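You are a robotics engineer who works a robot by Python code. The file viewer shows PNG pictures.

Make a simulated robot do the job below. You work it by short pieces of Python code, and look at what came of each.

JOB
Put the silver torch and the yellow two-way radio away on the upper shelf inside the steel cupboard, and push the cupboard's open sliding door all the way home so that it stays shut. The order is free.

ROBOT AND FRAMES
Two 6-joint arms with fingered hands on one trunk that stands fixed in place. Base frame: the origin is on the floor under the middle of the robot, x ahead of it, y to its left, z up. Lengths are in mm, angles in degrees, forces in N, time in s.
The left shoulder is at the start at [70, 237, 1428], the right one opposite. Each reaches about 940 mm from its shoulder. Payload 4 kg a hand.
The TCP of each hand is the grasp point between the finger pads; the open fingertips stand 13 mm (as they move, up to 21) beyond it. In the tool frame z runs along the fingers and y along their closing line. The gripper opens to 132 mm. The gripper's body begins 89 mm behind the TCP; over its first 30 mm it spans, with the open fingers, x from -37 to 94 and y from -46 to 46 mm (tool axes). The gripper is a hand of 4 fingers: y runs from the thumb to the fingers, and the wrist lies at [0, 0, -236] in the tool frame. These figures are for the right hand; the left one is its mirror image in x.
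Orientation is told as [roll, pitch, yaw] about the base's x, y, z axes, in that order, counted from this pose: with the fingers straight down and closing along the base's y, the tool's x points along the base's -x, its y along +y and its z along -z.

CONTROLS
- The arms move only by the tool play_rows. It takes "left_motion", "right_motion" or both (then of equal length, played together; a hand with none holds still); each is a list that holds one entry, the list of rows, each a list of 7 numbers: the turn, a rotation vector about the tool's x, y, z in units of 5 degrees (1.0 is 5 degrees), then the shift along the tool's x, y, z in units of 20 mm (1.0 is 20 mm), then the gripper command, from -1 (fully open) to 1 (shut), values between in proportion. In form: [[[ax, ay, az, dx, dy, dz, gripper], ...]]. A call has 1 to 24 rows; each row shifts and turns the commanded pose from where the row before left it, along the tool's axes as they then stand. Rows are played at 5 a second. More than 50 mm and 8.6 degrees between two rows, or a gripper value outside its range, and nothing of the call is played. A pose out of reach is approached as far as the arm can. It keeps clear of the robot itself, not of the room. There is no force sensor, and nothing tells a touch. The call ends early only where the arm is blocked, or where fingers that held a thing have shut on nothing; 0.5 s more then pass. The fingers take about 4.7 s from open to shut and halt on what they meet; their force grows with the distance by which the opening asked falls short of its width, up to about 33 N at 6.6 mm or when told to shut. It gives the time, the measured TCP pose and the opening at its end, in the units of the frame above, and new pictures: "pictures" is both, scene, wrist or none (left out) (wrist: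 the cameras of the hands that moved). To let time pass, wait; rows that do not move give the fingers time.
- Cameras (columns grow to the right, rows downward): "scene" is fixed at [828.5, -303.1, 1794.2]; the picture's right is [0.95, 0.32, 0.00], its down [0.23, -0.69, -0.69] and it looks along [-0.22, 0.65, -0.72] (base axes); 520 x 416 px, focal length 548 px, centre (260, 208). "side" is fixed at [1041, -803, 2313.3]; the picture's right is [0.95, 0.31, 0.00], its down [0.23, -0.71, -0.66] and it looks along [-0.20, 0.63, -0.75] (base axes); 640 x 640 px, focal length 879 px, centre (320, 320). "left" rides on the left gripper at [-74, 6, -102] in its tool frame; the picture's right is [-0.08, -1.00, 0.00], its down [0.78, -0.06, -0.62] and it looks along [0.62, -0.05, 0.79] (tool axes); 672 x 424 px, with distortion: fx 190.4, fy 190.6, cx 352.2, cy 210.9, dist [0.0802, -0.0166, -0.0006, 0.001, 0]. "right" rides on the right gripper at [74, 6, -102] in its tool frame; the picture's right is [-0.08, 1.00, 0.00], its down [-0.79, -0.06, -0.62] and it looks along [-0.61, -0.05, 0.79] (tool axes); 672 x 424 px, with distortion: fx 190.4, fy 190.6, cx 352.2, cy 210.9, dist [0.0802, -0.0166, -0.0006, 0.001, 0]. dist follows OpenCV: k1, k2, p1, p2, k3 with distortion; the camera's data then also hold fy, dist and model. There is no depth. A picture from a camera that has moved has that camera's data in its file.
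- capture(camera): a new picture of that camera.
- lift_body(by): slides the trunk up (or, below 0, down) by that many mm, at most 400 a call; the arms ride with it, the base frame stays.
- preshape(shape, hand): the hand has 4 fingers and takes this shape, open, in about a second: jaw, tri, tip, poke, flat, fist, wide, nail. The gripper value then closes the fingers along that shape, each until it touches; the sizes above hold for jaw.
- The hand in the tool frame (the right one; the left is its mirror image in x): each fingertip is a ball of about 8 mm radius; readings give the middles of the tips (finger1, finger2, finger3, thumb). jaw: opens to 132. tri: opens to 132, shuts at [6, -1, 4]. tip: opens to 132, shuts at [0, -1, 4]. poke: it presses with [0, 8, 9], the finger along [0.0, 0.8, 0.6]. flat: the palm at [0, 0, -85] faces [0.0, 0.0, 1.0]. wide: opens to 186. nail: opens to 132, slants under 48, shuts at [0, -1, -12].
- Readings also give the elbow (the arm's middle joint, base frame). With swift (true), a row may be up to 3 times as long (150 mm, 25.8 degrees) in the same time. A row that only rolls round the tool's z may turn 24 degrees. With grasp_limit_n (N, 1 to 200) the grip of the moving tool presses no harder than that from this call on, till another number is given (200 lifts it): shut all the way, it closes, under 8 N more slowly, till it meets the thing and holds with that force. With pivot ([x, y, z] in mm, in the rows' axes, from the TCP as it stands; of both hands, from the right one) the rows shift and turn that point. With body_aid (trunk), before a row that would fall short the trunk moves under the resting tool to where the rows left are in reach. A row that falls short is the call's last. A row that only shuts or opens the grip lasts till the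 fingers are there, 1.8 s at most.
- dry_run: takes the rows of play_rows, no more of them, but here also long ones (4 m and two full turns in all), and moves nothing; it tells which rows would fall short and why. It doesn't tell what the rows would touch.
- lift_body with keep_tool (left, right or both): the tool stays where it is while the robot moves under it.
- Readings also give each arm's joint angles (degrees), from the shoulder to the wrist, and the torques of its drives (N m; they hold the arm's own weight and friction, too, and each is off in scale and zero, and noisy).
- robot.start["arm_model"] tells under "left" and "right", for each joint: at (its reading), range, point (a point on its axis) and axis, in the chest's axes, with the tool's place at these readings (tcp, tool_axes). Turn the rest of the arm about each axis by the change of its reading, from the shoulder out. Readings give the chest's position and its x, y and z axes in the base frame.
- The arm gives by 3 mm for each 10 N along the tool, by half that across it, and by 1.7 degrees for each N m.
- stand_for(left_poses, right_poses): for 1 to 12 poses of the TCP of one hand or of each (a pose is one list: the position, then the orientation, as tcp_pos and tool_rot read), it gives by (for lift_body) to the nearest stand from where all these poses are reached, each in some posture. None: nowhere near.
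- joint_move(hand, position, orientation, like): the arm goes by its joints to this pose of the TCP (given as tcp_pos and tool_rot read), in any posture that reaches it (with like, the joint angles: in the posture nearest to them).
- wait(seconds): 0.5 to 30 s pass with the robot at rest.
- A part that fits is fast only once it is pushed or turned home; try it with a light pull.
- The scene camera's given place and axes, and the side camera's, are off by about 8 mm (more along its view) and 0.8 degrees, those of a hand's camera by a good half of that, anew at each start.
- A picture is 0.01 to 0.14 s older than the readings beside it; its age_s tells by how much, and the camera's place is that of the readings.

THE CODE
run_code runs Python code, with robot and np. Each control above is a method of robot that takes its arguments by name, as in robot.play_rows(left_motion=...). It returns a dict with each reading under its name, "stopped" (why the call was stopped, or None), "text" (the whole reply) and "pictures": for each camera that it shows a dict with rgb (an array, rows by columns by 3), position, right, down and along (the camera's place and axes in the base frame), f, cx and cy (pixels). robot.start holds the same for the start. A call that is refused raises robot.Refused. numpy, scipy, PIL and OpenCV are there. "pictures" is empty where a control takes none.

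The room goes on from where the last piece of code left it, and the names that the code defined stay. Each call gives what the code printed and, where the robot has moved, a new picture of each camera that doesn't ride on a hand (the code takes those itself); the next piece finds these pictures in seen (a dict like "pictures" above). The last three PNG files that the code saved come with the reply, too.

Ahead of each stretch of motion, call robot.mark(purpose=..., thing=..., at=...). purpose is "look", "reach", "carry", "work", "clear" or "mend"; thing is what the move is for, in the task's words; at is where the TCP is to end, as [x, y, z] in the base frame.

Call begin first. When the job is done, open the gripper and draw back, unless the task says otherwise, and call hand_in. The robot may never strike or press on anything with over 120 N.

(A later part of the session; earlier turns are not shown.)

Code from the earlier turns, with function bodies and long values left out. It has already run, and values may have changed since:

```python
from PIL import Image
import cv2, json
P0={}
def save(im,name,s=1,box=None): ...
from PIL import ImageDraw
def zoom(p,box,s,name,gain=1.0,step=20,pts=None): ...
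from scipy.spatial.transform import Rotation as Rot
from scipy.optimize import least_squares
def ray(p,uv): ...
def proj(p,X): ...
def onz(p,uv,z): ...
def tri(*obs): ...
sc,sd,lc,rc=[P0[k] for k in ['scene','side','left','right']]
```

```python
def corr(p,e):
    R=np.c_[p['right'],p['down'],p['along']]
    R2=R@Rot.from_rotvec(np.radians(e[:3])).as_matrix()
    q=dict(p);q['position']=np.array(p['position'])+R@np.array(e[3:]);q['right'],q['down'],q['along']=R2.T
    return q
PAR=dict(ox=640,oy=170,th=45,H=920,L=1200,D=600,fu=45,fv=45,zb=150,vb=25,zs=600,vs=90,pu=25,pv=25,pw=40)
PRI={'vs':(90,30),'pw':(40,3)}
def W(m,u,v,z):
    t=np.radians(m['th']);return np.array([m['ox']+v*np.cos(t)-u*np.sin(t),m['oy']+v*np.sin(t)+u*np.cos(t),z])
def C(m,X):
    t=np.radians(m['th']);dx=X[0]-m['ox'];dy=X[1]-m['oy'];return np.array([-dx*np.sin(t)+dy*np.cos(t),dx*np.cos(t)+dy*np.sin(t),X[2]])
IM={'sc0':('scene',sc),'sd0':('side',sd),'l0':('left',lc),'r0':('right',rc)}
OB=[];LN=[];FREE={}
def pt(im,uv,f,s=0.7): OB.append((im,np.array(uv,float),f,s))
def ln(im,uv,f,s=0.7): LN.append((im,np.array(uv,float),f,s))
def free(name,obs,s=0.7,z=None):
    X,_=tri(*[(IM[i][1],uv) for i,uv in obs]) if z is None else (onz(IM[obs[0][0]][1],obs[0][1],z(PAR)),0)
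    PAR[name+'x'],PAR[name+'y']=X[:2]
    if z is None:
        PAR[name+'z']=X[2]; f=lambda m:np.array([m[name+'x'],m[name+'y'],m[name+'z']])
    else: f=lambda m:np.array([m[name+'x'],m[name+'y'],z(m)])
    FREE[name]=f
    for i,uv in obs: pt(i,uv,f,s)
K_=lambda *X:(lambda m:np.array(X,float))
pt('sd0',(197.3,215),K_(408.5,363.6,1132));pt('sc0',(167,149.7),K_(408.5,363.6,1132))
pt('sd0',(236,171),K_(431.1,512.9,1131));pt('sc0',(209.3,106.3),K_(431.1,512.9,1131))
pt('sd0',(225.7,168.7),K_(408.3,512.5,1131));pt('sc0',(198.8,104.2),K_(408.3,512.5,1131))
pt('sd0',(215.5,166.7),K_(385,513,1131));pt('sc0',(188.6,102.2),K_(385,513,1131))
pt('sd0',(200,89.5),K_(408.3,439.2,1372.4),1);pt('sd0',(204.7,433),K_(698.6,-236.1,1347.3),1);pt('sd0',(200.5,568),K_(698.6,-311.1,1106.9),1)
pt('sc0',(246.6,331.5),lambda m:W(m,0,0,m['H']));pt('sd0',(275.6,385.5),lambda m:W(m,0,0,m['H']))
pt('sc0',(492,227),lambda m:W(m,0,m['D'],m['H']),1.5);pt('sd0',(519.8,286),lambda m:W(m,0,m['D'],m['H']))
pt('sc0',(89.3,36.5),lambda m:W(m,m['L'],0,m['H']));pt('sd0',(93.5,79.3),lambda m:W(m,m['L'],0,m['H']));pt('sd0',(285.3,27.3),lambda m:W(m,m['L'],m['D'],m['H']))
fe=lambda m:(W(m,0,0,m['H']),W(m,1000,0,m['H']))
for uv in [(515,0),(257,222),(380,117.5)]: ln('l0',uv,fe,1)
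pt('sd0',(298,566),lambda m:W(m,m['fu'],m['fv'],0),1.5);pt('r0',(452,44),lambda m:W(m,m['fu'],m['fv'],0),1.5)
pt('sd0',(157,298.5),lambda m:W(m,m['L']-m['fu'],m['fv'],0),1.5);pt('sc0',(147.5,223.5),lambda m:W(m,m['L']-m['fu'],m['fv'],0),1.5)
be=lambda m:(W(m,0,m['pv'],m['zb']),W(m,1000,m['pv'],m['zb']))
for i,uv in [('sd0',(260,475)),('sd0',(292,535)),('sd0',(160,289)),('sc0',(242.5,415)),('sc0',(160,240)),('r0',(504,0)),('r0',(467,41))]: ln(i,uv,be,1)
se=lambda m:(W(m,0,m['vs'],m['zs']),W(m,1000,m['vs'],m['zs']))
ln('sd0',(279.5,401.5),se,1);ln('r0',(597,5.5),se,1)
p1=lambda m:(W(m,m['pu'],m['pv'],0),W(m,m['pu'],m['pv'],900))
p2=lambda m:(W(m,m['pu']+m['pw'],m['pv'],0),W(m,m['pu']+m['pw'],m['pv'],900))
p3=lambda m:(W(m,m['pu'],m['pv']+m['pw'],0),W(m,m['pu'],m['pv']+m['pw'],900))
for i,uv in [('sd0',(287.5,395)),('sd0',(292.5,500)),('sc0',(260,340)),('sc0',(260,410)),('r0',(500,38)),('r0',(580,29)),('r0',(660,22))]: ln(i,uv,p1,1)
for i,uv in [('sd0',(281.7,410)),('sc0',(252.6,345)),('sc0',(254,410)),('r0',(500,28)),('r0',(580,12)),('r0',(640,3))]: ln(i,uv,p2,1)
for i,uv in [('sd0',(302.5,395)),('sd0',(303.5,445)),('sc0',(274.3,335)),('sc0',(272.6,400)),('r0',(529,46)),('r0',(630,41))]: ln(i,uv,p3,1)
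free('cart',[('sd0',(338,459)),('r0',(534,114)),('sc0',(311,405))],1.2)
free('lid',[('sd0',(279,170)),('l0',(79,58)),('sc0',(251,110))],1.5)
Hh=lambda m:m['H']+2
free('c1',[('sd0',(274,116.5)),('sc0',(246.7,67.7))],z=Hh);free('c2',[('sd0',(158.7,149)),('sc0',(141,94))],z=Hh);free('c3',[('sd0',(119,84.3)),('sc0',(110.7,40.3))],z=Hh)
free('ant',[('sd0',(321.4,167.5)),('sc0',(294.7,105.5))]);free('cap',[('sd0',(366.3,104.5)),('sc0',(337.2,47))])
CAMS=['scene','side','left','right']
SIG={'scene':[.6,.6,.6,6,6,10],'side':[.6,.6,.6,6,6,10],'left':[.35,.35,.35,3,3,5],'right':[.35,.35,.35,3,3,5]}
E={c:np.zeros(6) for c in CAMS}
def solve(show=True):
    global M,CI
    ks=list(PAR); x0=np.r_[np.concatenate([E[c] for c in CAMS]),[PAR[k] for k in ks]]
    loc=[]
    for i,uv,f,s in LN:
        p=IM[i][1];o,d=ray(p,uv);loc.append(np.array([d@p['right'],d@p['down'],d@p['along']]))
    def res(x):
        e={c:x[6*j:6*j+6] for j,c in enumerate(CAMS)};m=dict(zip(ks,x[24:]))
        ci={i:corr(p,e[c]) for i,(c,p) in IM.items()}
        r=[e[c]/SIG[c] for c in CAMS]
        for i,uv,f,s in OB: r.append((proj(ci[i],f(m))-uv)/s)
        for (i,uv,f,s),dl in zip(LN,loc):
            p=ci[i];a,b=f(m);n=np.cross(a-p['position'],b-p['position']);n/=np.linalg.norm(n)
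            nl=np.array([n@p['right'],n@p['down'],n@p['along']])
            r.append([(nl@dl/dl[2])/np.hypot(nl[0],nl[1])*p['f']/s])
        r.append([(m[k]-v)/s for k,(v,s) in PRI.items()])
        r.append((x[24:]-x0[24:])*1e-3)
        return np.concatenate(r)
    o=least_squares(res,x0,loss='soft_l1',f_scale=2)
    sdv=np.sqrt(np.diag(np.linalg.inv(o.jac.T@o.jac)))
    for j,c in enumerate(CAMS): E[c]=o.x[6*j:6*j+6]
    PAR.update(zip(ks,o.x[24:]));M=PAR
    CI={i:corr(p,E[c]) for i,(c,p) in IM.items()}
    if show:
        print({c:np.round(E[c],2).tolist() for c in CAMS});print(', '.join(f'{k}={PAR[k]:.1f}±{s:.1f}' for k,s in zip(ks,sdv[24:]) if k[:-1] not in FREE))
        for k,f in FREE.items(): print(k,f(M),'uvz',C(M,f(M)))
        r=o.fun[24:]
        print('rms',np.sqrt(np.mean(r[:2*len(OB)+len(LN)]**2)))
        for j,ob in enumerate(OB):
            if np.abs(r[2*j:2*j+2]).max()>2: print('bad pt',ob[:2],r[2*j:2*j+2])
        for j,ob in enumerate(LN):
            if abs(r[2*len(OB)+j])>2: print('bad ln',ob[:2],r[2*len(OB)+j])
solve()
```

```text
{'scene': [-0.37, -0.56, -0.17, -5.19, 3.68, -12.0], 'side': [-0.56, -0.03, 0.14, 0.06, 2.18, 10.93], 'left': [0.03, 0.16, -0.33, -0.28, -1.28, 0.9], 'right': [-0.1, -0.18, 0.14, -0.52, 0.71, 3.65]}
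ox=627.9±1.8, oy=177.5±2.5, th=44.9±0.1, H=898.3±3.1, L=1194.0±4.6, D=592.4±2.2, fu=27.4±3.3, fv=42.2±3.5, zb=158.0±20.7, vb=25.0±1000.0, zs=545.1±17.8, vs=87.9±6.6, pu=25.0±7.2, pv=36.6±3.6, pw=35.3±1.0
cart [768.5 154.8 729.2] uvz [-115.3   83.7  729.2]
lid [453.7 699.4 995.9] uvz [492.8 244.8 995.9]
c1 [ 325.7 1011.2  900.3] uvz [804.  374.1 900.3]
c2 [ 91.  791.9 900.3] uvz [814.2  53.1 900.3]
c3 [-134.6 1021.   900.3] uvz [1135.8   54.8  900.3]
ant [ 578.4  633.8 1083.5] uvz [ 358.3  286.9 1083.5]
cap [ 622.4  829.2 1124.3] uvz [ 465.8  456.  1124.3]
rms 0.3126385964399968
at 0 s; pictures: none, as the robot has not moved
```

```python
PRI.update(H=(900,2),L=(1200,3),D=(600,3),vb=(25,1));solve()
def onv(p,uv,v):
    o,d=ray(p,uv);a=C(M,o);b=C(M,o+d)-a;return a+b*(v-a[1])/b[1]
def onu(p,uv,u):
    o,d=ray(p,uv);a=C(M,o);b=C(M,o+d)-a;return a+b*(u-a[0])/b[0]
S,D_=CI['sc0'],CI['sd0']
def both(n,a,b,z):
    X=onz(S,a,z);Y=onz(D_,b,z);print(n,X,Y,'uv',C(M,X),C(M,Y))
both('radio bl',(284.7,166),(314,228),903);both('radio bf',(291.5,171.3),(321,234),901);both('radio br',(308,164),(338.7,225.5),903)
both('tail',(343.5,166.5),(375,228),914);both('head',(401.5,197),(431.3,259.3),921);both('sw',(376.5,177),(406.7,238.5),935)
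both('tub front',(251,156),(279,218),900)
both('bottle',(332,135.5),(366,195),900);both('bottle l',(313.5,113),(346,173),900);both('bottle r',(345.5,131),(380,190),900)
both('door bot',(204.5,316),(229.5,400),M['zb']);both('door bot2',(208.5,315),(234.5,399),M['zb']);both('doorL bot',(188.5,299),(212,382),M['zb']);both('doorL bot2',(193,298),(217,380),M['zb'])
for v in [10,30,50,60,70]:
    print(v,'handle top',onv(S,(179.5,215),v),onv(D_,(206,280.5),v),'bot',onv(S,(190,239),v),onv(D_,(214,308.5),v))
# radio heights
X=FREE['ant'](M)
for z in [1000,1010,1020,1030]: print(z,proj(S,[X[0],X[1],z]),proj(D_,[X[0],X[1],z]))
print('shoulders',C(M,[70,237,1428]),C(M,[70,-237,1428]),C(M,[0,0,0]),C(M,[408,439,1136]),C(M,[698,-236,1111]))
```

```text
{'scene': [-0.31, -0.56, -0.16, -5.0, 4.99, -13.07], 'side': [-0.53, -0.04, 0.14, 0.42, 3.24, 9.47], 'left': [0.01, 0.15, -0.32, -0.25, -1.01, 0.63], 'right': [-0.09, -0.18, 0.15, -0.59, 0.72, 3.84]}
ox=627.9±1.6, oy=177.0±2.0, th=44.9±0.1, H=898.3±1.7, L=1197.6±2.6, D=594.2±1.9, fu=28.2±3.2, fv=42.6±3.5, zb=158.0±20.7, vb=25.0±1.0, zs=544.8±17.8, vs=88.4±6.6, pu=25.3±7.2, pv=37.0±3.6, pw=35.3±1.0
cart [768.7 154.6 729.1] uvz [-115.1   84.   729.1]
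lid [453.6 699.7 995.9] uvz [493.5 245.2 995.9]
c1 [ 325.3 1012.6  900.3] uvz [805.7 374.9 900.3]
c2 [ 90.4 792.9 900.3] uvz [815.7  53.4 900.3]
c3 [-135.8 1022.6  900.3] uvz [1138.1   55.1  900.3]
ant [ 578.   636.  1082.1] uvz [ 360.6  288.4 1082.1]
cap [ 622.5  830.3 1124.2] uvz [ 467.   457.  1124.2]
rms 0.3374993631915329
radio bl [561.6 631.6 903. ] [561.3 631.2 903. ] uv [369.  273.7 903. ] [369.  273.2 903. ]
radio bf [582.1 620.9 901. ] [582.3 618.9 901. ] uv [347.  280.7 901. ] [345.4 279.4 901. ]
radio br [613.2 656.5 903. ] [613.5 656.9 903. ] uv [350.3 327.8 903. ] [350.3 328.4 903. ]
tail [698.5 663.  914. ] [699.2 662.9 914. ] uv [294.7 392.9 914. ] [294.2 393.3 914. ]
head [845.4 597.6 921. ] [847.3 595.7 921. ] uv [144.8 450.9 921. ] [142.  450.8 921. ]
sw [781. 629. 935.] [781.5 629.3 935. ] uv [212.5 427.4 935. ] [212.3 427.9 935. ]
tub front [470.8 643.3 900. ] [470.8 641.9 900. ] uv [441.3 217.6 900. ] [440.4 216.6 900. ]
bottle [641.9 784.6 900. ] [643.8 783.6 900. ] uv [420.8 438.5 900. ] [418.8 439.2 900. ]
bottle l [572.1 861.4 900. ] [573.8 848.2 900. ] uv [524.5 443.2 900. ] [513.9 435.1 900. ]
bottle r [670.8 813.6 900. ] [671.2 811.7 900. ] uv [421.  479.4 900. ] [419.4 478.4 900. ]
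door bot [303.7 593.4 158. ] [299.7 597.  158. ] uv [523.9  63.9 158. ] [529.3  63.6 158. ]
door bot2 [315.3 601.6 158. ] [312.6 605.1 158. ] uv [521.5  77.9 158. ] [525.8  78.5 158. ]
doorL bot [222.4 639.9 158. ] [223.7 643.7 158. ] uv [614.2  39.1 158. ] [615.9  42.7 158. ]
doorL bot2 [235.9 648.9 158. ] [235.3 655.5 158. ] uv [611.1  55.  158. ] [616.1  59.2 158. ]
10 handle top [418.1  10.  806.6] [411.1  10.  812.5] bot [351.8  10.  785.7] [378.1  10.  746.9]
30 handle top [502.   30.  714.8] [479.8  30.  739. ] bot [429.6  30.  692. ] [445.   30.  670.3]
50 handle top [586.  50. 623.] [548.4  50.  665.6] bot [507.4  50.  598.2] [512.   50.  593.6]
60 handle top [628.   60.  577.1] [582.7  60.  628.9] bot [546.3  60.  551.4] [545.5  60.  555.3]
70 handle top [670.   70.  531.2] [617.   70.  592.2] bot [585.3  70.  504.5] [579.   70.  516.9]
1000 [293.3 135. ] [321.4 196.3]
1010 [293.4 131.5] [321.4 192.9]
1020 [293.6 128.1] [321.4 189.5]
1030 [293.8 124.5] [321.4 186. ]
shoulders [ 436.1 -353.1 1428. ] [ 100.1 -687.5 1428. ] [ 317.4 -569.9    0. ] [ 340.8   28.9 1136. ] [-342.2 -241.6 1111. ]
at 0 s; pictures: none, as the robot has not moved
```

```python
zoom(sc,(275,98,320,178),12,'a.png',1.3,5)
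zoom(sd,(303,160,348,240),12,'b.png',1.3,5)
zoom(sc,(330,150,420,215),12,'c.png',1.3,5)
AM=robot.start['arm_model']
def fk(h,q,cz,full=False):
    a=AM[h];R=np.eye(3);t=np.array([0,0,cz],float);pts=[];axs=[]
    for j in range(7):
        p=np.array(a['point'][j]);ax=np.array(a['axis'][j]);pts.append(R@p+t);axs.append(R@ax)
        if j==2: continue
        Rj=Rot.from_rotvec(ax/np.linalg.norm(ax)*np.radians(q[j]-a['at'][j])).as_matrix()
        t=t+R@(p-Rj@p);R=R@Rj
    P=R@np.array(a['tcp'])+t;Rt=R@np.array(a['tool_axes']).T
    return (P,Rt,pts,axs) if full else (P,Rt)
J_=[0,1,3,4,5,6]
def ik(h,P,R,cz,q0):
    q=np.array(q0,float);rg=np.array(AM[h]['range'])
    for it in range(80):
        p,r,pts,axs=fk(h,q,cz,True)
        e=np.r_[P-p,300*Rot.from_matrix(R@r.T).as_rotvec()]
        if np.linalg.norm(e)<0.05: break
        J=np.array([np.r_[np.cross(axs[j],p-pts[j]),300*axs[j]] for j in J_]).T
        dq=np.degrees(np.linalg.solve(J.T@J+25*np.eye(6),J.T@e));dq*=min(1,15/np.abs(dq).max())
        q[J_]+=dq;q=np.clip(q,rg[:,0],rg[:,1])
    return q,np.linalg.norm(e)
R0=np.diag([-1.,1,-1])
def rpy2R(o): return Rot.from_euler('xyz',o,degrees=True).as_matrix()@R0
def R2rpy(R): return Rot.from_matrix(R@R0.T).as_euler('xyz',degrees=True)
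print(fk('left',robot.start['left_joint angles'],1427.6))
for e in [2,5,10,15,20,30,40,144]:
    q=[0,0,0,e,0,0,0];_,_,pts,_=fk('left',q,0,True);print(e,np.linalg.norm(pts[5]-pts[1]))
```

```text
(array([ 406.8,  438.7, 1137.7]), array([[-1.,  0.,  0.],
       [ 0.,  1., -0.],
       [-0., -0., -1.]]))
2 700.9267811074034
5 702.0044057319217
10 702.7316814512855
15 702.1220195078727
20 700.1765823910431
30 692.2957610232748
40 679.1493008648256
144 276.24605936370045
at 0 s; pictures: a.png, b.png, c.png
```

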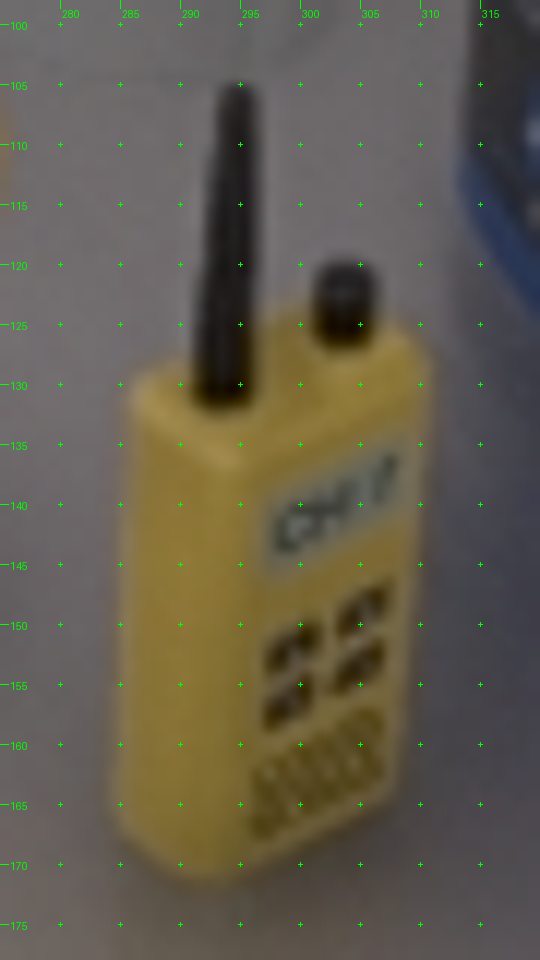

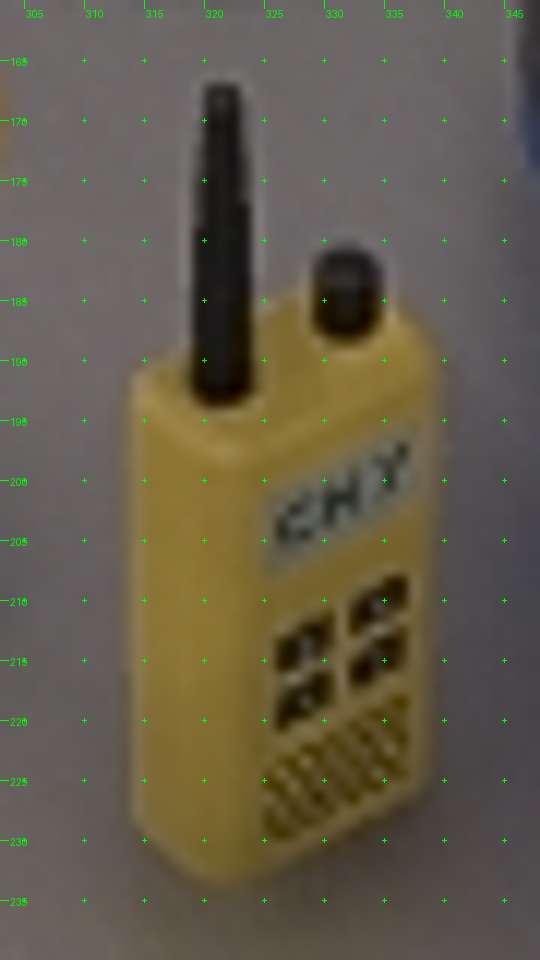

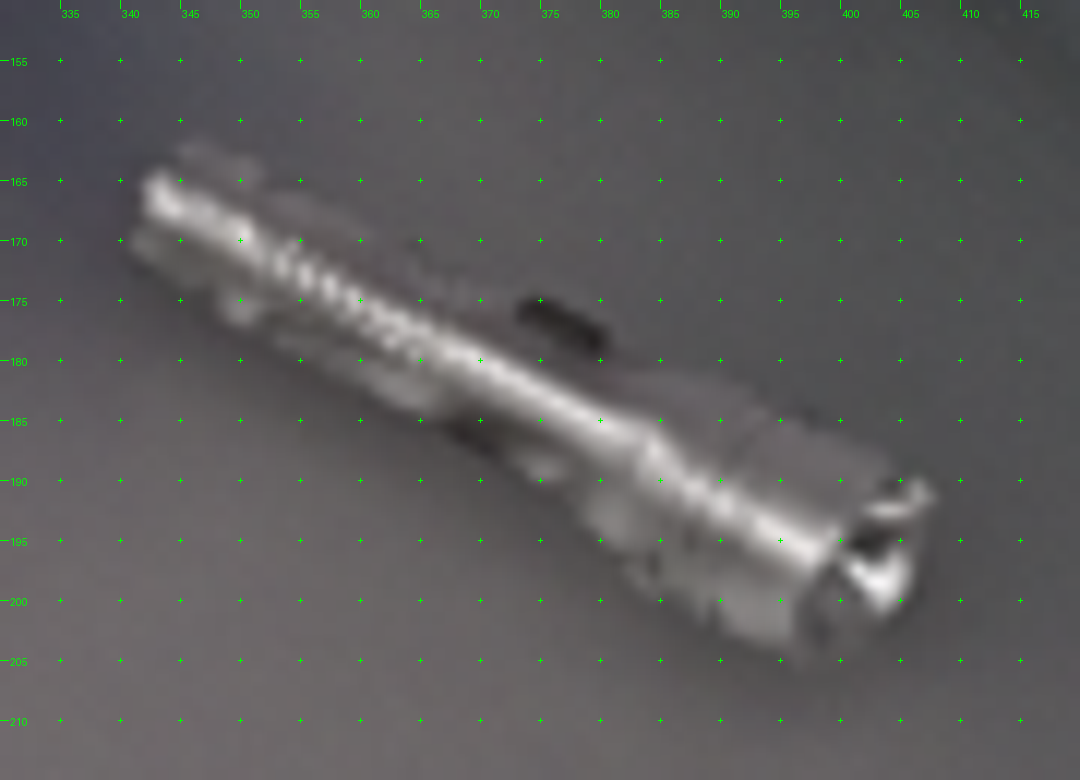

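```python
def hd(p,a,b,z):
    A=onz(p,a,z);B=onz(p,b,z);d=B-A;print(A,B,'head',np.degrees(np.arctan2(d[1],d[0])),'len',np.linalg.norm(d))
hd(S,(293.5,130.4),(303.5,125.3),1013);hd(D_,(321.5,191.8),(331.8,186.5),1013)
hd(D_,(325,208),(338,201.3),980);hd(S,(296.7,146.2),(309,139.6),980);hd(D_,(323,233.7),(338,226.3),899);hd(S,(293.5,171.3),(307.5,164.3),899)
def Rh(head,pitch,roll=0,h='left'):
    # hand pointing along heading, pitched below horizontal, camera on top
    a=np.radians(head);b=np.radians(pitch)
    z=np.array([np.cos(a)*np.cos(b),np.sin(a)*np.cos(b),-np.sin(b)]);y=np.array([-np.sin(a),np.cos(a),0])
    if h=='right': y=-y
    return np.c_[np.cross(y,z),y,z]@Rot.from_euler('z',roll,degrees=True).as_matrix()
print(R2rpy(Rh(0,90)))
q=robot.start['left_joint angles']
def chk(n,P,R,cz,q,h='left'):
    q,e=ik(h,np.array(P,float),R,cz,q);_,_,pts,_=fk(h,q,cz,True)
    print(n,'q',q,'err %.1f'%e,'elbow',pts[3],C(M,pts[3]),'wrist',pts[5],C(M,pts[5]));return q
for pit in [20,30]:
    q=robot.start['left_joint angles']
    q=chk('mid',(470,500,1090),Rh(30,55),1428,q)
    q=chk('grasp',(587,648,975),Rh(53,pit),1428,q)
    q=chk('lift',(570,625,1010),Rh(53,pit),1428,q)
    q=chk('back',W(M,300,100,1010),Rh(40,pit),1428,q)
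    q=chk('back',W(M,260,-90,1000),Rh(20,pit),1428,q)
    q=chk('low',W(M,260,-90,680),Rh(20,pit),1050,q)
    q=chk('in',W(M,330,50,650),Rh(35,pit),1050,q)
    q=chk('in',W(M,370,200,620),Rh(40,pit),1050,q)
```

```text
[ 578.   636.3 1013. ] [ 594.5  661.4 1013. ] head 56.67315844314432 len 30.04170059128119
[ 578.1  636.4 1013. ] [ 594.6  660.7 1013. ] head 55.81392701545014 len 29.387547407062137
[590.7 622.7 980. ] [611.9 653.3 980. ] head 55.29803558961008 len 37.21868235545512
[590.8 623.4 980. ] [611.3 655.2 980. ] head 57.13963127949909 len 37.809735004481524
[585.8 623.3 899. ] [611.6 657.9 899. ] head 53.358731117161206 len 43.17411394124816
[586.1 624.6 899. ] [611.4 659.4 899. ] head 54.09228660524184 len 43.0687029531553
[0. 0. 0.]
mid q [ -31.3   97.7    0.   126.1 -141.3   54.2    0.5] err 35.9 elbow [ 121.2  591.7 1453.3] [ 651.3  -66.6 1453.3] wrist [ 360.7  417.3 1280.3] [ 358.8  -19.9 1280.3]
grasp q [ -66.   144.3    0.    88.  -161.4   66.2   86.5] err 258.4 elbow [ 348.2  445.5 1518.3] [ 387.6   -8.9 1518.3] wrist [ 518.6  470.6 1221.6] [ 285.2  129.6 1221.6]
lift q [ -66.   144.4    0.    94.6 -160.4   69.3   84.1] err 187.9 elbow [ 348.3  445.2 1518.3] [ 387.3   -9.  1518.3] wrist [ 490.9  447.6 1206.3] [ 288.4   93.8 1206.3]
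back q [ -66.   147.     0.   120.2 -163.5   95.    98.3] err 206.7 elbow [ 356.7  431.7 1522.1] [ 371.8  -12.5 1522.1] wrist [ 372.5  353.  1188.6] [ 304.9  -56.9 1188.6]
back q [-45.4  -5.    0.  128.1 -54.1 -20.7 144.6] err 0.0 elbow [-162.4  205.7 1155.1] [ 577.8 -540.  1155.1] wrist [ 172.1  221.8 1080.8] [ 353.3 -291.5 1080.8]
low q [-46.9  -6.9   0.  138.4 -38.4 -25.8 126.1] err 0.0 elbow [-169.   193.6  784.5] [ 573.9 -553.2  784.5] wrist [172.1 221.8 760.8] [ 353.3 -291.5  760.8]
in q [-33.9  26.4   0.  125.7 -43.7 -52.4 165.3] err 0.0 elbow [-83.6 396.1 766.6] [ 657.2 -349.8  766.6] wrist [248.7 318.7 730.8] [ 367.9 -168.8  730.8]
in q [-19.7  40.1   0.  103.  -33.6 -47.8 172. ] err 14.5 elbow [  6.6 467.5 781.8] [ 644.1 -235.5  781.8] wrist [338.6 437.5 700.8] [388.7 -21.3 700.8]
mid q [ -31.3   97.7    0.   126.1 -141.3   54.2    0.5] err 35.9 elbow [ 121.2  591.7 1453.3] [ 651.3  -66.6 1453.3] wrist [ 360.7  417.3 1280.3] [ 358.8  -19.9 1280.3]
grasp q [ -66.   142.6    0.    87.  -159.5   52.5   80.9] err 203.1 elbow [ 342.1  454.4 1515.6] [ 398.2   -6.9 1515.6] wrist [ 516.1  484.5 1221.4] [ 296.8  137.7 1221.4]
lift q [ -66.   142.     0.    94.1 -158.3   56.2   78. ] err 126.1 elbow [ 340.2  457.2 1514.7] [ 401.6   -6.3 1514.7] wrist [ 484.7  461.5 1203.6] [ 302.7   99.2 1203.6]
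back q [ -66.   147.     0.   121.2 -164.    80.9   91.2] err 130.3 elbow [ 356.7  431.7 1522.1] [ 371.8  -12.5 1522.1] wrist [ 367.4  350.1 1189.1] [ 306.4  -62.5 1189.1]
back q [ -66.   147.     0.   141.9 -161.9  115.   131.8] err 411.2 elbow [ 356.7  431.7 1522.1] [ 371.8  -12.5 1522.1] wrist [ 261.5  295.9 1221.8] [ 342.8 -175.9 1221.8]
low q [ -66.   147.     0.   144.  -163.6  115.   119.7] err 334.2 elbow [ 356.7  431.7 1144.1] [ 371.8  -12.5 1144.1] wrist [251.2 291.3 849.4] [ 346.7 -186.4  849.4]
in q [ -66.   144.3    0.   131.8 -164.    92.    85.4] err 119.4 elbow [ 347.9  445.8 1140.2] [ 388.1   -8.8 1140.2] wrist [308.4 326.5 821. ] [ 331.3 -121.   821. ]
in q [ -66.   132.7    0.   108.  -164.    66.8   79.4] err 117.5 elbow [ 304.1  500.  1120.6] [ 457.4   -1.7 1120.6] wrist [393.4 444.4 794.1] [354.9  22.4 794.1]
at 0 s; pictures: none, as the robot has not moved
```

```python
rng=np.random.default_rng(0)
def allik(P,R,cz,h='left',n=25):
    rg=np.array(AM[h]['range']);out=[]
    for i in range(n):
        q,e=ik(h,np.array(P,float),R,cz,rng.uniform(rg[:,0],rg[:,1]))
        if e<0.5 and all(np.abs(q-o).max()>3 for o in out): out.append(q)
    return out
for cz in [1428,1330,1250]:
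  for pit in [30,40]:
    print('cz',cz,'pit',pit)
    for n,P,hd_,c in [('pre',np.array((586,649,985))-110*Rh(56,pit)[:,2],56,cz),('grasp',(586,649,985),56,cz),('back1',W(M,300,100,1020),40,cz),('back2',W(M,230,-70,1020),15,cz),('low',W(M,230,-70,680),15,cz-340),('in',W(M,250,200,630),35,cz-340)]:
        print('  ',n,[np.round(q[J_]).astype(int).tolist() for q in allik(P,Rh(hd_,pit,180),c,n=12)])
```

```text
cz 1428 pit 30
   pre [[-4, 34, 106, -21, -74, -21]]
   grasp [[6, 34, 81, -21, -57, -21], [6, 34, 82, 159, 57, 159]]
   back1 [[-19, 26, 121, -26, -64, -29], [-19, 26, 121, 154, 64, 151]]
   back2 [[-38, 0, 135, -20, -40, -66], [-38, 0, 135, 160, 40, 114]]
   low [[-38, 0, 135, 160, 40, 114], [-38, 0, 135, -20, -40, -66]]
   in [[-3, 24, 97, -21, -49, -36], [-3, 24, 97, 159, 49, 144]]
cz 1428 pit 40
   pre [[0, 41, 106, -3, -81, -24], [-62, 139, 106, 33, -53, 66]]
   grasp [[9, 37, 82, -6, -63, -29]]
   back1 [[-15, 32, 122, -10, -74, -32]]
   back2 [[-32, 3, 138, -13, -58, -70]]
   low [[-32, 3, 138, -13, -58, -70]]
   in [[0, 27, 97, -7, -59, -44]]
cz 1330 pit 30
   pre [[-52, 136, 116, 30, -68, 63], [-1, 44, 116, -10, -87, -23], [-52, 136, 116, -150, 68, -117]]
   grasp [[6, 42, 94, -10, -69, -25], [-65, 138, 94, 28, -53, 65]]
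   back1 [[-57, 142, 133, 15, -80, 73], [-15, 38, 133, -14, -80, -28]]
   back2 []
   low []
   in [[-2, 31, 110, -11, -63, -39]]
cz 1330 pit 40
   pre [[5, 51, 114, 8, -92, -24]]
   grasp [[-60, 135, 93, 38, -42, 53], [-60, 135, 93, -142, 42, -127]]
   back1 [[-49, 134, 133, 21, -67, 60], [-11, 46, 133, 2, -89, -27]]
   back2 []
   low []
   in [[3, 34, 109, 1, -73, -44], [-61, 146, 109, -162, 48, -112], [-61, 146, 109, 18, -48, 68]]
cz 1250 pit 30
   pre [[5, 53, 122, 0, -96, -24], [-35, 127, 122, 35, -71, 46], [-35, 127, 122, -145, 71, -134]]
   grasp [[-50, 131, 101, -148, 55, -130], [9, 49, 101, -2, -78, -28]]
   back1 [[-38, 128, 140, 20, -79, 52], [-9, 52, 140, -2, -93, -23]]
   back2 []
   low []
   in [[-52, 142, 118, -164, 60, -117], [-52, 142, 118, 16, -60, 63]]
cz 1250 pit 40
   pre [[-26, 123, 117, -132, 64, -151], [-26, 123, 117, 48, -64, 29], [13, 57, 117, 15, -101, -26]]
   grasp [[-45, 129, 99, 46, -46, 36], [14, 51, 99, 10, -84, -32], [-45, 129, 99, -134, 46, -144]]
   back1 [[-3, 59, 138, 16, -98, -20], [-3, 59, 138, -164, 98, 160]]
   back2 []
   low []
   in [[8, 40, 116, 8, -84, -44]]
at 0 s; pictures: none, as the robot has not moved
```

```python
Rr=Rh(56,30,180);G=np.array([586,649,985.])
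pre=G-130*Rr[:,2]+[0,0,15]
q0=np.array(robot.start['left_joint angles']);q1=chk('pre',pre,Rr,1428,[-4,34,0,106,-21,-74,-21])
for s in np.linspace(0,1,11):
    p,r=fk('left',q0+(q1-q0)*s,1428)
    print(round(s,1),p,'thumb',p+r@[0,-80,10],'fing',p+r@[0,80,10],'cam',p+r@[-94,6,-102])
print(pre,R2rpy(Rr))
```

```text
pre q [ -5.3  35.    0.  111.8 -19.5 -78.5 -22. ] err 0.0 elbow [  73.9  442.4 1133.3] [ 578.9 -205.5 1133.3] wrist [ 408.5  386.1 1183.2] [ 302.9   -8.  1183.2]
0.0 [ 406.8  438.7 1138.1] thumb [ 406.8  358.7 1128.1] fing [ 406.9  518.7 1128. ] cam [ 500.8  444.7 1240.1]
0.1 [ 451.   360.3 1137.5] thumb [ 458.3  282.3 1156.6] fing [ 447.3  431.6 1099.9] cam [ 524.4  412.4 1243.3]
0.2 [ 496.   299.  1168.1] thumb [ 509.7  234.7 1214.8] fing [ 489.7  351.3 1107.1] cam [ 544.6  395.8 1255. ]
0.3 [ 540.7  268.3 1217.9] thumb [ 558.4  228.4 1285.7] fing [ 534.1  293.9 1141.8] cam [ 560.7  396.9 1266.4]
0.4 [ 582.   274.8 1270.2] thumb [ 600.1  265.9 1348.2] fing [ 578.3  270.1 1189.8] cam [ 571.   413.2 1269.2]
0.5 [ 615.5  315.8 1307.5] thumb [ 629.4  339.2 1383.3] fing [ 618.8  282.6 1234.1] cam [ 573.9  438.5 1257.5]
0.6 [ 636.1  380.6 1316.1] thumb [ 640.8  431.4 1378.6] fing [ 650.6  326.  1258.5] cam [ 567.9  464.4 1229. ]
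0.7 [ 639.2  452.8 1289.8] thumb [ 629.7  521.1 1331.6] fing [ 667.9  387.5 1252.2] cam [ 552.   482.5 1185.8]
0.8 [ 621.3  514.8 1231. ] thumb [ 594.5  588.2 1250.9] fing [ 666.   450.4 1212.1] cam [ 526.5  486.1 1133.7]
0.9 [ 581.8  551.8 1150.6] thumb [ 536.8  618.6 1153.4] fing [ 641.5  498.1 1143.6] cam [ 492.5  471.9 1080.5]
1.0 [ 523.   555.7 1065. ] thumb [ 461.6  607.6 1060. ] fing [ 594.2  518.1 1060. ] cam [ 452.3  440.1 1034.6]
[ 523.   555.7 1065. ] [   0.   60. -124.]
at 0 s; pictures: none, as the robot has not moved
```

```python
robot.mark(purpose='reach',thing='yellow two-way radio',at=G.tolist())
def rep(r,h='left'):
    global LAST;LAST=r
    print('t',r['time_s'],'stopped',r['stopped'],'pos',r[h+'_tcp_pos'],'uvz',C(M,r[h+'_tcp_pos']),'rot',r[h+'_tool_rot'],'grip',r[h+'_grip_width'],'q',r[h+'_joint angles'],'tq',r[h+'_joint torques'],'chest',r['chest position'])
def cap(name,c='left'):
    p=robot.capture(camera=c)['pictures'][c];IM[name]=(c,p);CI[name]=corr(p,E[c]);return p
r=robot.joint_move(hand='left',position=pre.tolist(),orientation=R2rpy(Rr).tolist(),like=q1.tolist());rep(r)
p=cap('l1');zoom(p,(0,0,672,424),2,'a.png',1.3,40,pts=proj(CI['l1'],[G,[578,636,1082],[578,636,1013],[594.5,661,1013],[586,649,899]]))
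```

```text
t 5.5 stopped None pos [524.7, 554.7, 1065.5] uvz [ 340.5  193.3 1065.5] rot [-0.4, 60.1, -124.6] grip 131.9 q [-5.4, 35.0, 0.0, 112.0, -19.6, -78.4, -22.3] tq [9.99, 9.29, 0.19, 9.48, -0.85, -0.03, 0.46] chest [-0.4, -0.3, 1427.7]
at 5 s; pictures: scene, side, a.png
```

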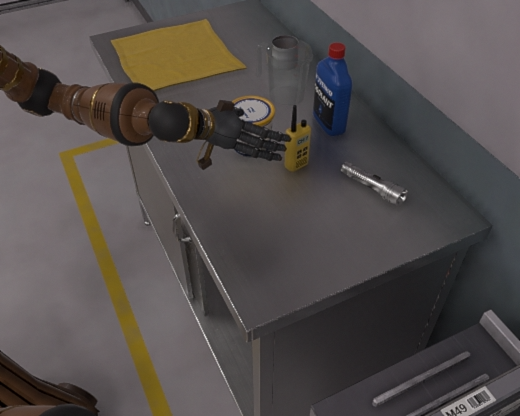

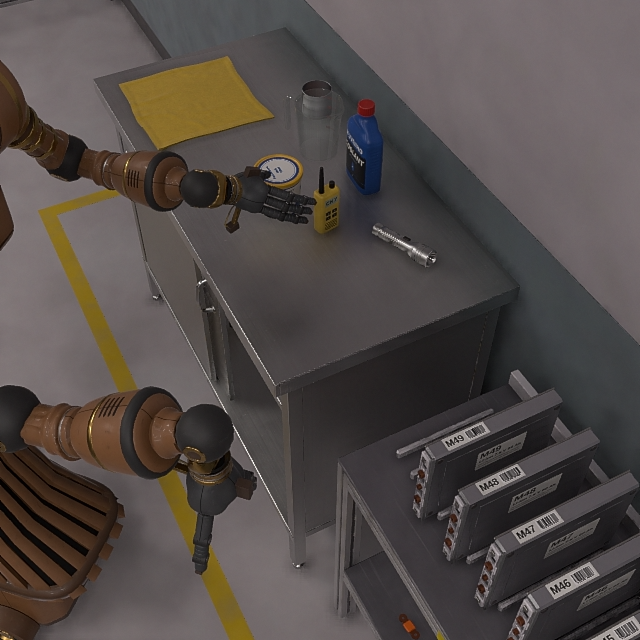

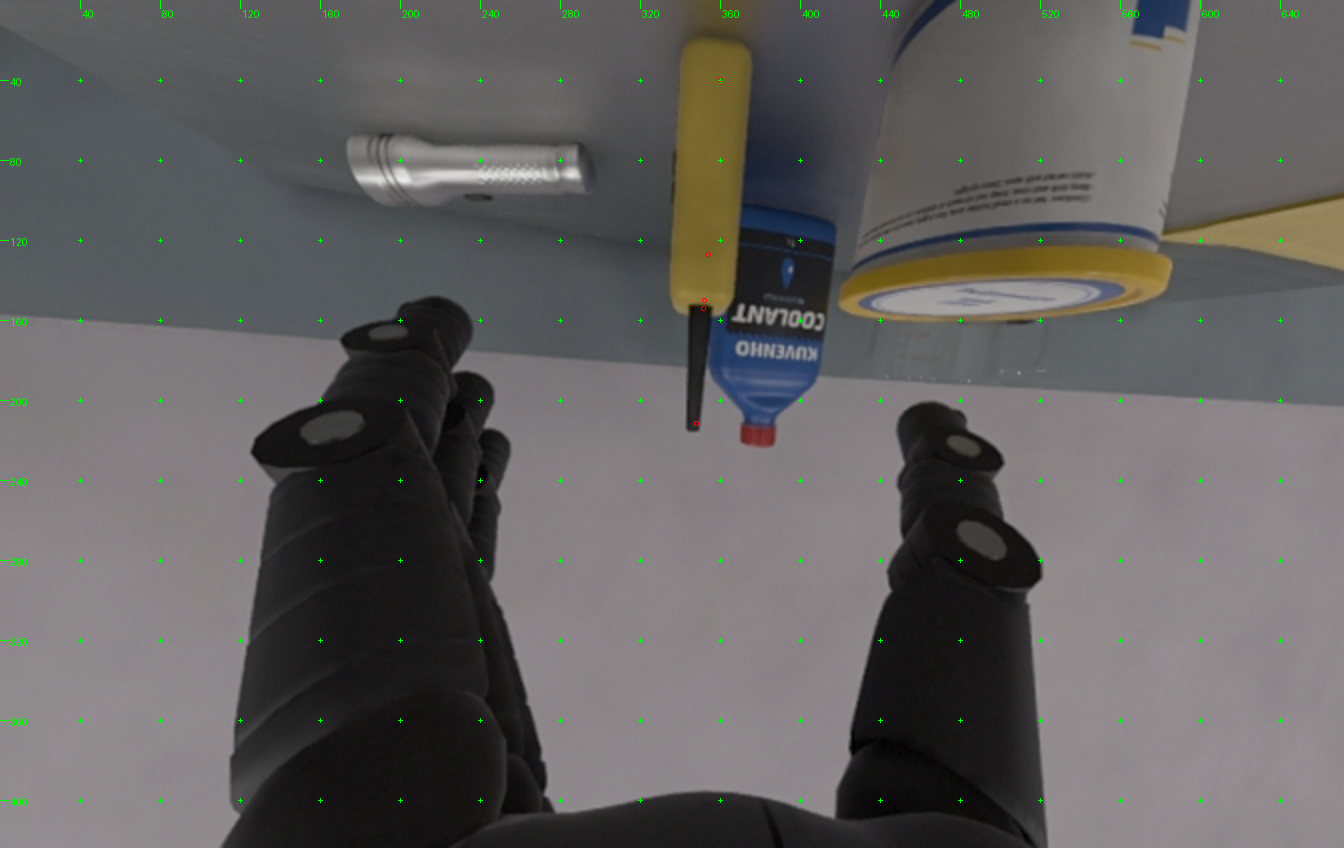

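```python
IM['sc1']=('scene',seen['scene']);IM['sd1']=('side',seen['side'])
pt('l1',(346.5,215),FREE['ant']);pt('l1',(379,222.3),FREE['cap'])
solve()
def tips(r,h='left'):
    P=np.array(r[h+'_tcp_pos']);R=rpy2R(r[h+'_tool_rot']);return np.array([P+R@t for t in r[h+'_fingertips']]+[P+R@[0,0,-236]])
T1=tips(r);print(proj(CI['sc1'],T1),proj(CI['sd1'],T1))
zoom(seen['scene'],(60,60,320,190),5,'a.png',1.6,10,pts=proj(CI['sc1'],T1))
zoom(seen['side'],(40,120,350,250),4,'b.png',1.6,10,pts=proj(CI['sd1'],T1))
zoom(p,(160,0,420,230),5,'c.png',1.3,10)
```

```text
{'scene': [-0.29, -0.55, -0.19, -5.09, 5.1, -12.61], 'side': [-0.51, -0.03, 0.12, 0.1, 3.6, 10.0], 'left': [0.07, 0.04, -0.34, -0.92, -1.15, 2.41], 'right': [-0.1, -0.16, 0.17, -0.5, 0.73, 3.77]}
ox=627.9±1.5, oy=177.7±1.7, th=44.9±0.1, H=898.0±1.7, L=1197.7±2.6, D=594.2±1.9, fu=28.2±3.2, fv=42.8±3.4, zb=158.8±20.6, vb=25.0±1.0, zs=545.3±17.8, vs=88.2±6.6, pu=25.2±7.2, pv=37.0±3.6, pw=35.3±1.0
cart [768.7 155.1 729.2] uvz [-115.3   83.9  729.2]
lid [452.9 700.9 994.9] uvz [494.3 245.1 994.9]
c1 [ 324.9 1013.4  900. ] uvz [806.  374.9 900. ]
c2 [ 90.1 793.4 900. ] uvz [815.8  53.2 900. ]
c3 [-136.1 1023.1  900. ] uvz [1138.2   55.   900. ]
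ant [ 579.1  632.1 1085.4] uvz [ 356.5  286.  1085.4]
cap [ 622.6  827.1 1126.8] uvz [ 464.   454.5 1126.8]
rms 0.33736832446598247
[[278.3 156.6]
 [282.8 147.1]
 [287.7 137.3]
 [240.5 112. ]
 [169.4 120.8]] [[304.6 219.4]
 [308.7 210.1]
 [313.3 200.6]
 [267.1 174.1]
 [199.9 188.1]]
at 5 s; pictures: a.png, b.png, c.png
```

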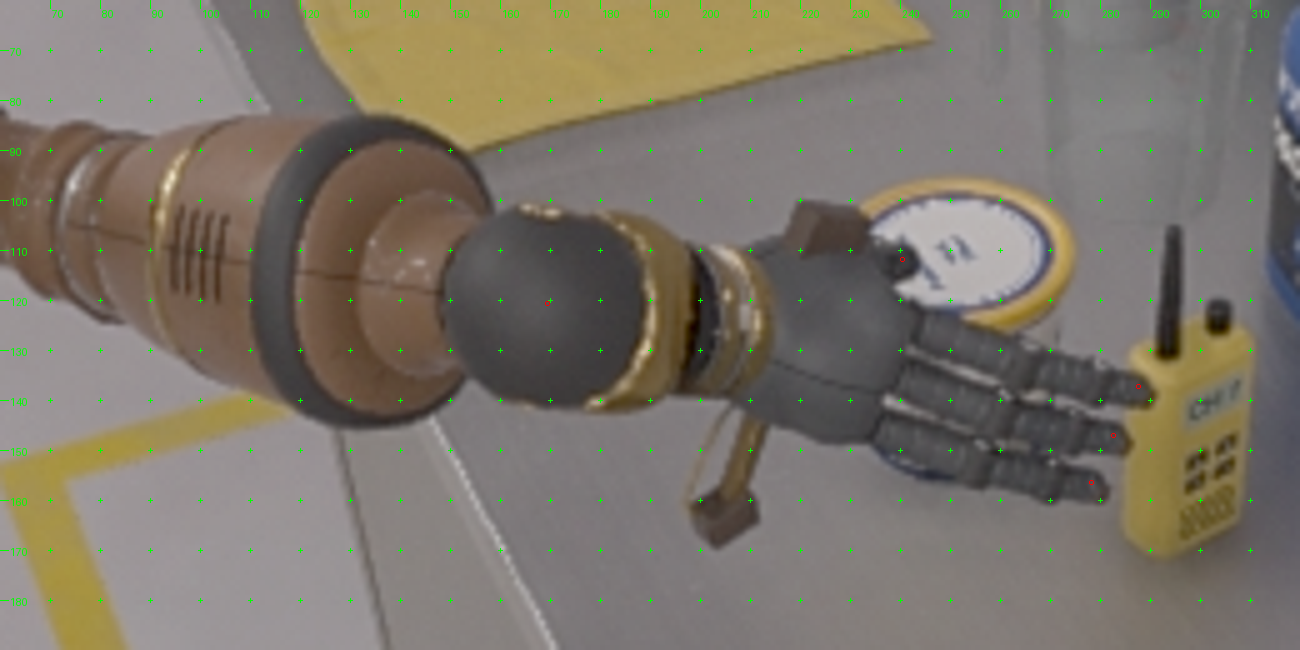

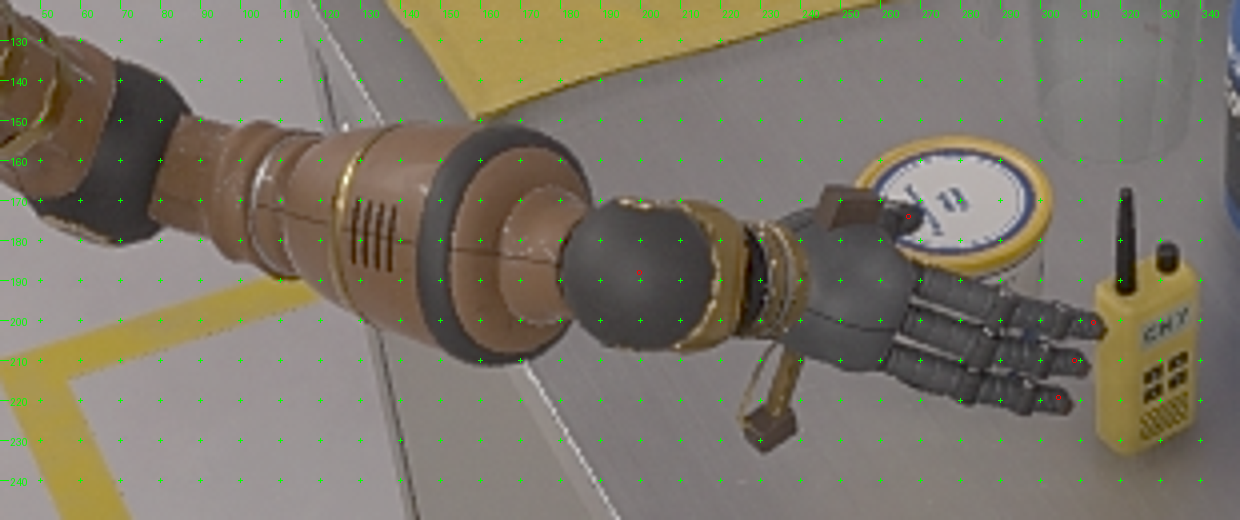

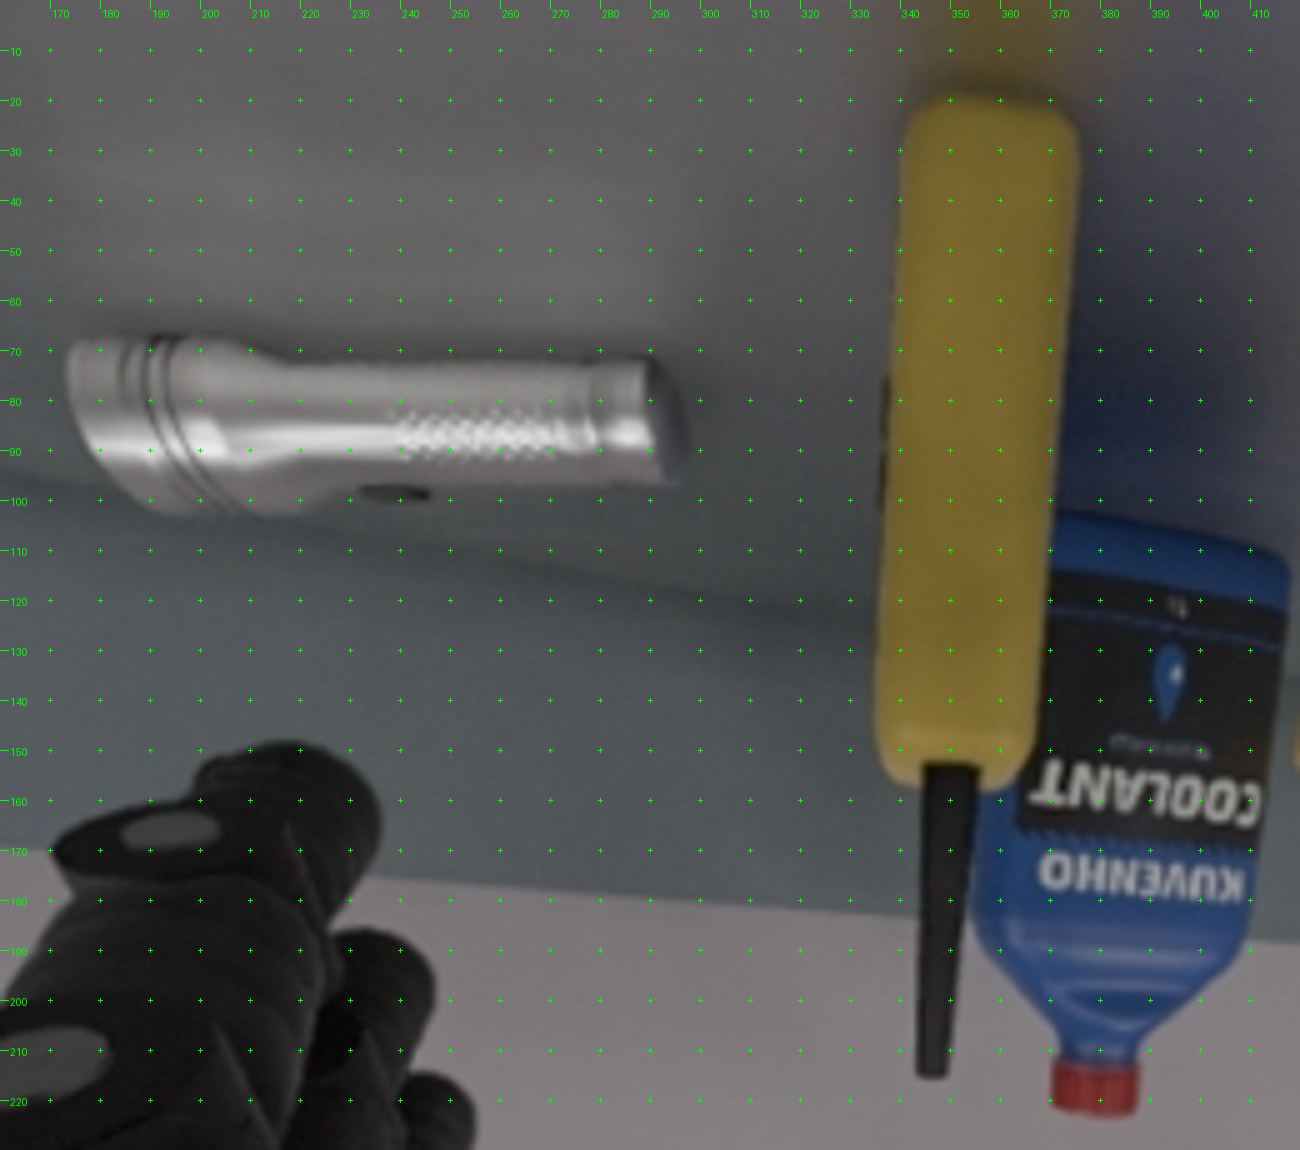

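```python
for uv,X in zip([(278.3,157.3),(283,147.7),(287.5,138),(240.3,112.3),(169.2,121.2)],T1): pt('sc1',uv,K_(*X))
for uv,X in zip([(305,220),(309.2,210.6),(313.3,201),(267.5,174.3),(199.7,188.4)],T1): pt('sd1',uv,K_(*X))
free('antb',[('l1',(350.3,153.5)),('sc0',(293.5,130.4)),('sd0',(321.5,191.8))])
free('tail',[('l1',(293,84)),('sc0',(343.7,166.3)),('sd0',(375.3,228))],1)
free('sw',[('l1',(239,99)),('sc0',(376.7,176.8)),('sd0',(406.8,238.4))])
free('head',[('l1',(183,85)),('sc0',(401.5,197)),('sd0',(431.3,259.3))],1.5)
pt('l1',(142,92),lambda m:W(m,0,m['D'],m['H']),3)
solve()
print(onz(CI['l1'],(358,19.5),M['H']+3),onz(CI['sc0'],(303.5,125.3),M['antbz']))
from scipy.spatial.transform import Slerp,RotationSpline
from scipy.interpolate import CubicSpline,PchipInterpolator
def pose(h='left'): return np.array(LAST[h+'_tcp_pos']),rpy2R(LAST[h+'_tool_rot'])
def gv(w): return float(np.clip(1-2*w/132,-1,1))
def path(wps,n,ease=True):
    Ps=np.array([w[0] for w in wps],float);Rs=Rot.from_matrix([w[1] for w in wps])
    d=np.r_[0,np.cumsum(np.hypot(np.linalg.norm(np.diff(Ps,axis=0),axis=1),300*(Rs[:-1].inv()*Rs[1:]).magnitude())+1e-6)];d/=d[-1]
    t=np.arange(n)+0.5;v=np.minimum(1,np.minimum(t,n-t)/min(2.5,n/2)) if ease else np.ones(n)
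    s=np.clip(np.cumsum(v)/v.sum(),0,1)
    P=PchipInterpolator(d,Ps)(s);R=Slerp(d,Rs)(s).as_matrix()
    return list(zip(P,R))
def torows(start,ps,g):
    P,R=start;rows=[];g=np.broadcast_to(g,len(ps))
    for (P2,R2),gg in zip(ps,g):
        rows.append([*(np.degrees(Rot.from_matrix(R.T@R2).as_rotvec())/5),*(R.T@(P2-P)/20),gg]);P,R=P2,R2
    return [[float(x) for x in r_] for r_ in rows]
def sim(ps,cz=None,q=None,h='left',every=1):
    q=LAST[h+'_joint angles'] if q is None else q;cz=LAST['chest position'][2] if cz is None else cz
    for i,(P,R) in enumerate(ps):
        q,e=ik(h,P,R,cz,q);_,_,pts,_=fk(h,q,cz,True)
        if i%every==0 or i==len(ps)-1 or e>1: print(i,'tcp',C(M,P),'q',np.round(q[J_]),'e%.0f'%e,'wr',C(M,pts[5]),pts[5][:2],'elb',C(M,pts[3]),pts[3][:2])
    return q
```

```text
{'scene': [-0.31, -0.58, -0.19, -4.44, 4.38, -13.35], 'side': [-0.5, -0.04, 0.11, 0.47, 3.69, 10.2], 'left': [0.02, 0.14, -0.33, -1.35, -0.97, 4.46], 'right': [-0.1, -0.17, 0.17, -0.42, 0.86, 3.68]}
ox=628.0±1.4, oy=177.0±1.3, th=44.9±0.1, H=899.1±1.5, L=1197.6±2.5, D=593.8±1.8, fu=28.4±3.2, fv=43.1±3.3, zb=160.3±20.4, vb=25.0±1.0, zs=546.0±17.7, vs=88.4±6.5, pu=25.2±7.1, pv=37.0±3.5, pw=35.3±1.0
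cart [768.7 154.9 729.8] uvz [-115.    84.1  729.8]
lid [450.7 703.5 990.8] uvz [498.1 245.9 990.8]
c1 [ 325.  1012.4  901.1] uvz [805.7 374.8 901.1]
c2 [ 90.3 792.5 901.1] uvz [815.5  53.3 901.1]
c3 [-136.  1022.1  901.1] uvz [1137.9   55.1  901.1]
ant [ 579.   632.1 1085.7] uvz [ 357.   286.4 1085.7]
cap [ 622.5  827.  1127.3] uvz [ 464.4  454.8 1127.3]
antb [ 579.1  631.6 1018. ] uvz [ 356.6  286.1 1018. ]
tail [700.1 658.3 918.4] uvz [290.1 390.7 918.4]
sw [781.4 627.7 938. ] uvz [211.1 426.8 938. ]
head [846.6 586.6 928.7] uvz [135.9 443.9 928.7]
rms 0.373401870725948
[576.6 626.4 902.1] [ 595.7  656.2 1018. ]
at 5 s; pictures: none, as the robot has not moved
```

```python
G=np.array([586,642.5,991.])
robot.mark(purpose='reach',thing='yellow two-way radio',at=G.tolist())
st=pose();ps=path([st,(G,Rr)],12)
rows=torows(st,ps,[gv(w) for w in np.maximum(60,np.linspace(124,50,12))])
r=robot.play_rows(left_motion=[rows]);rep(r);print(r['left_fingertips'])
p=cap('l2');zoom(p,(0,0,672,424),2,'a.png',1.3,40)
zoom(robot.capture(camera='scene')['pictures']['scene'],(180,70,340,190),6,'b.png',1.5)
```

```text
t 8.3 stopped None pos [584.7, 641.9, 989.2] uvz [359.9 297.4 989.2] rot [0.0, 59.9, -124.0] grip 55.7 q [5.7, 33.5, 0.0, 83.5, -20.4, -58.4, -21.3] tq [12.23, 12.19, 0.39, 10.47, -0.77, -0.03, 0.51] chest [-0.4, -0.1, 1427.6]
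[[-23.2, 37.7, 5.0], [0.3, 37.0, 5.5], [22.8, 37.1, 5.6], [-0.1, -36.6, 2.1]]
at 8 s; pictures: scene, side, a.png, b.png
```

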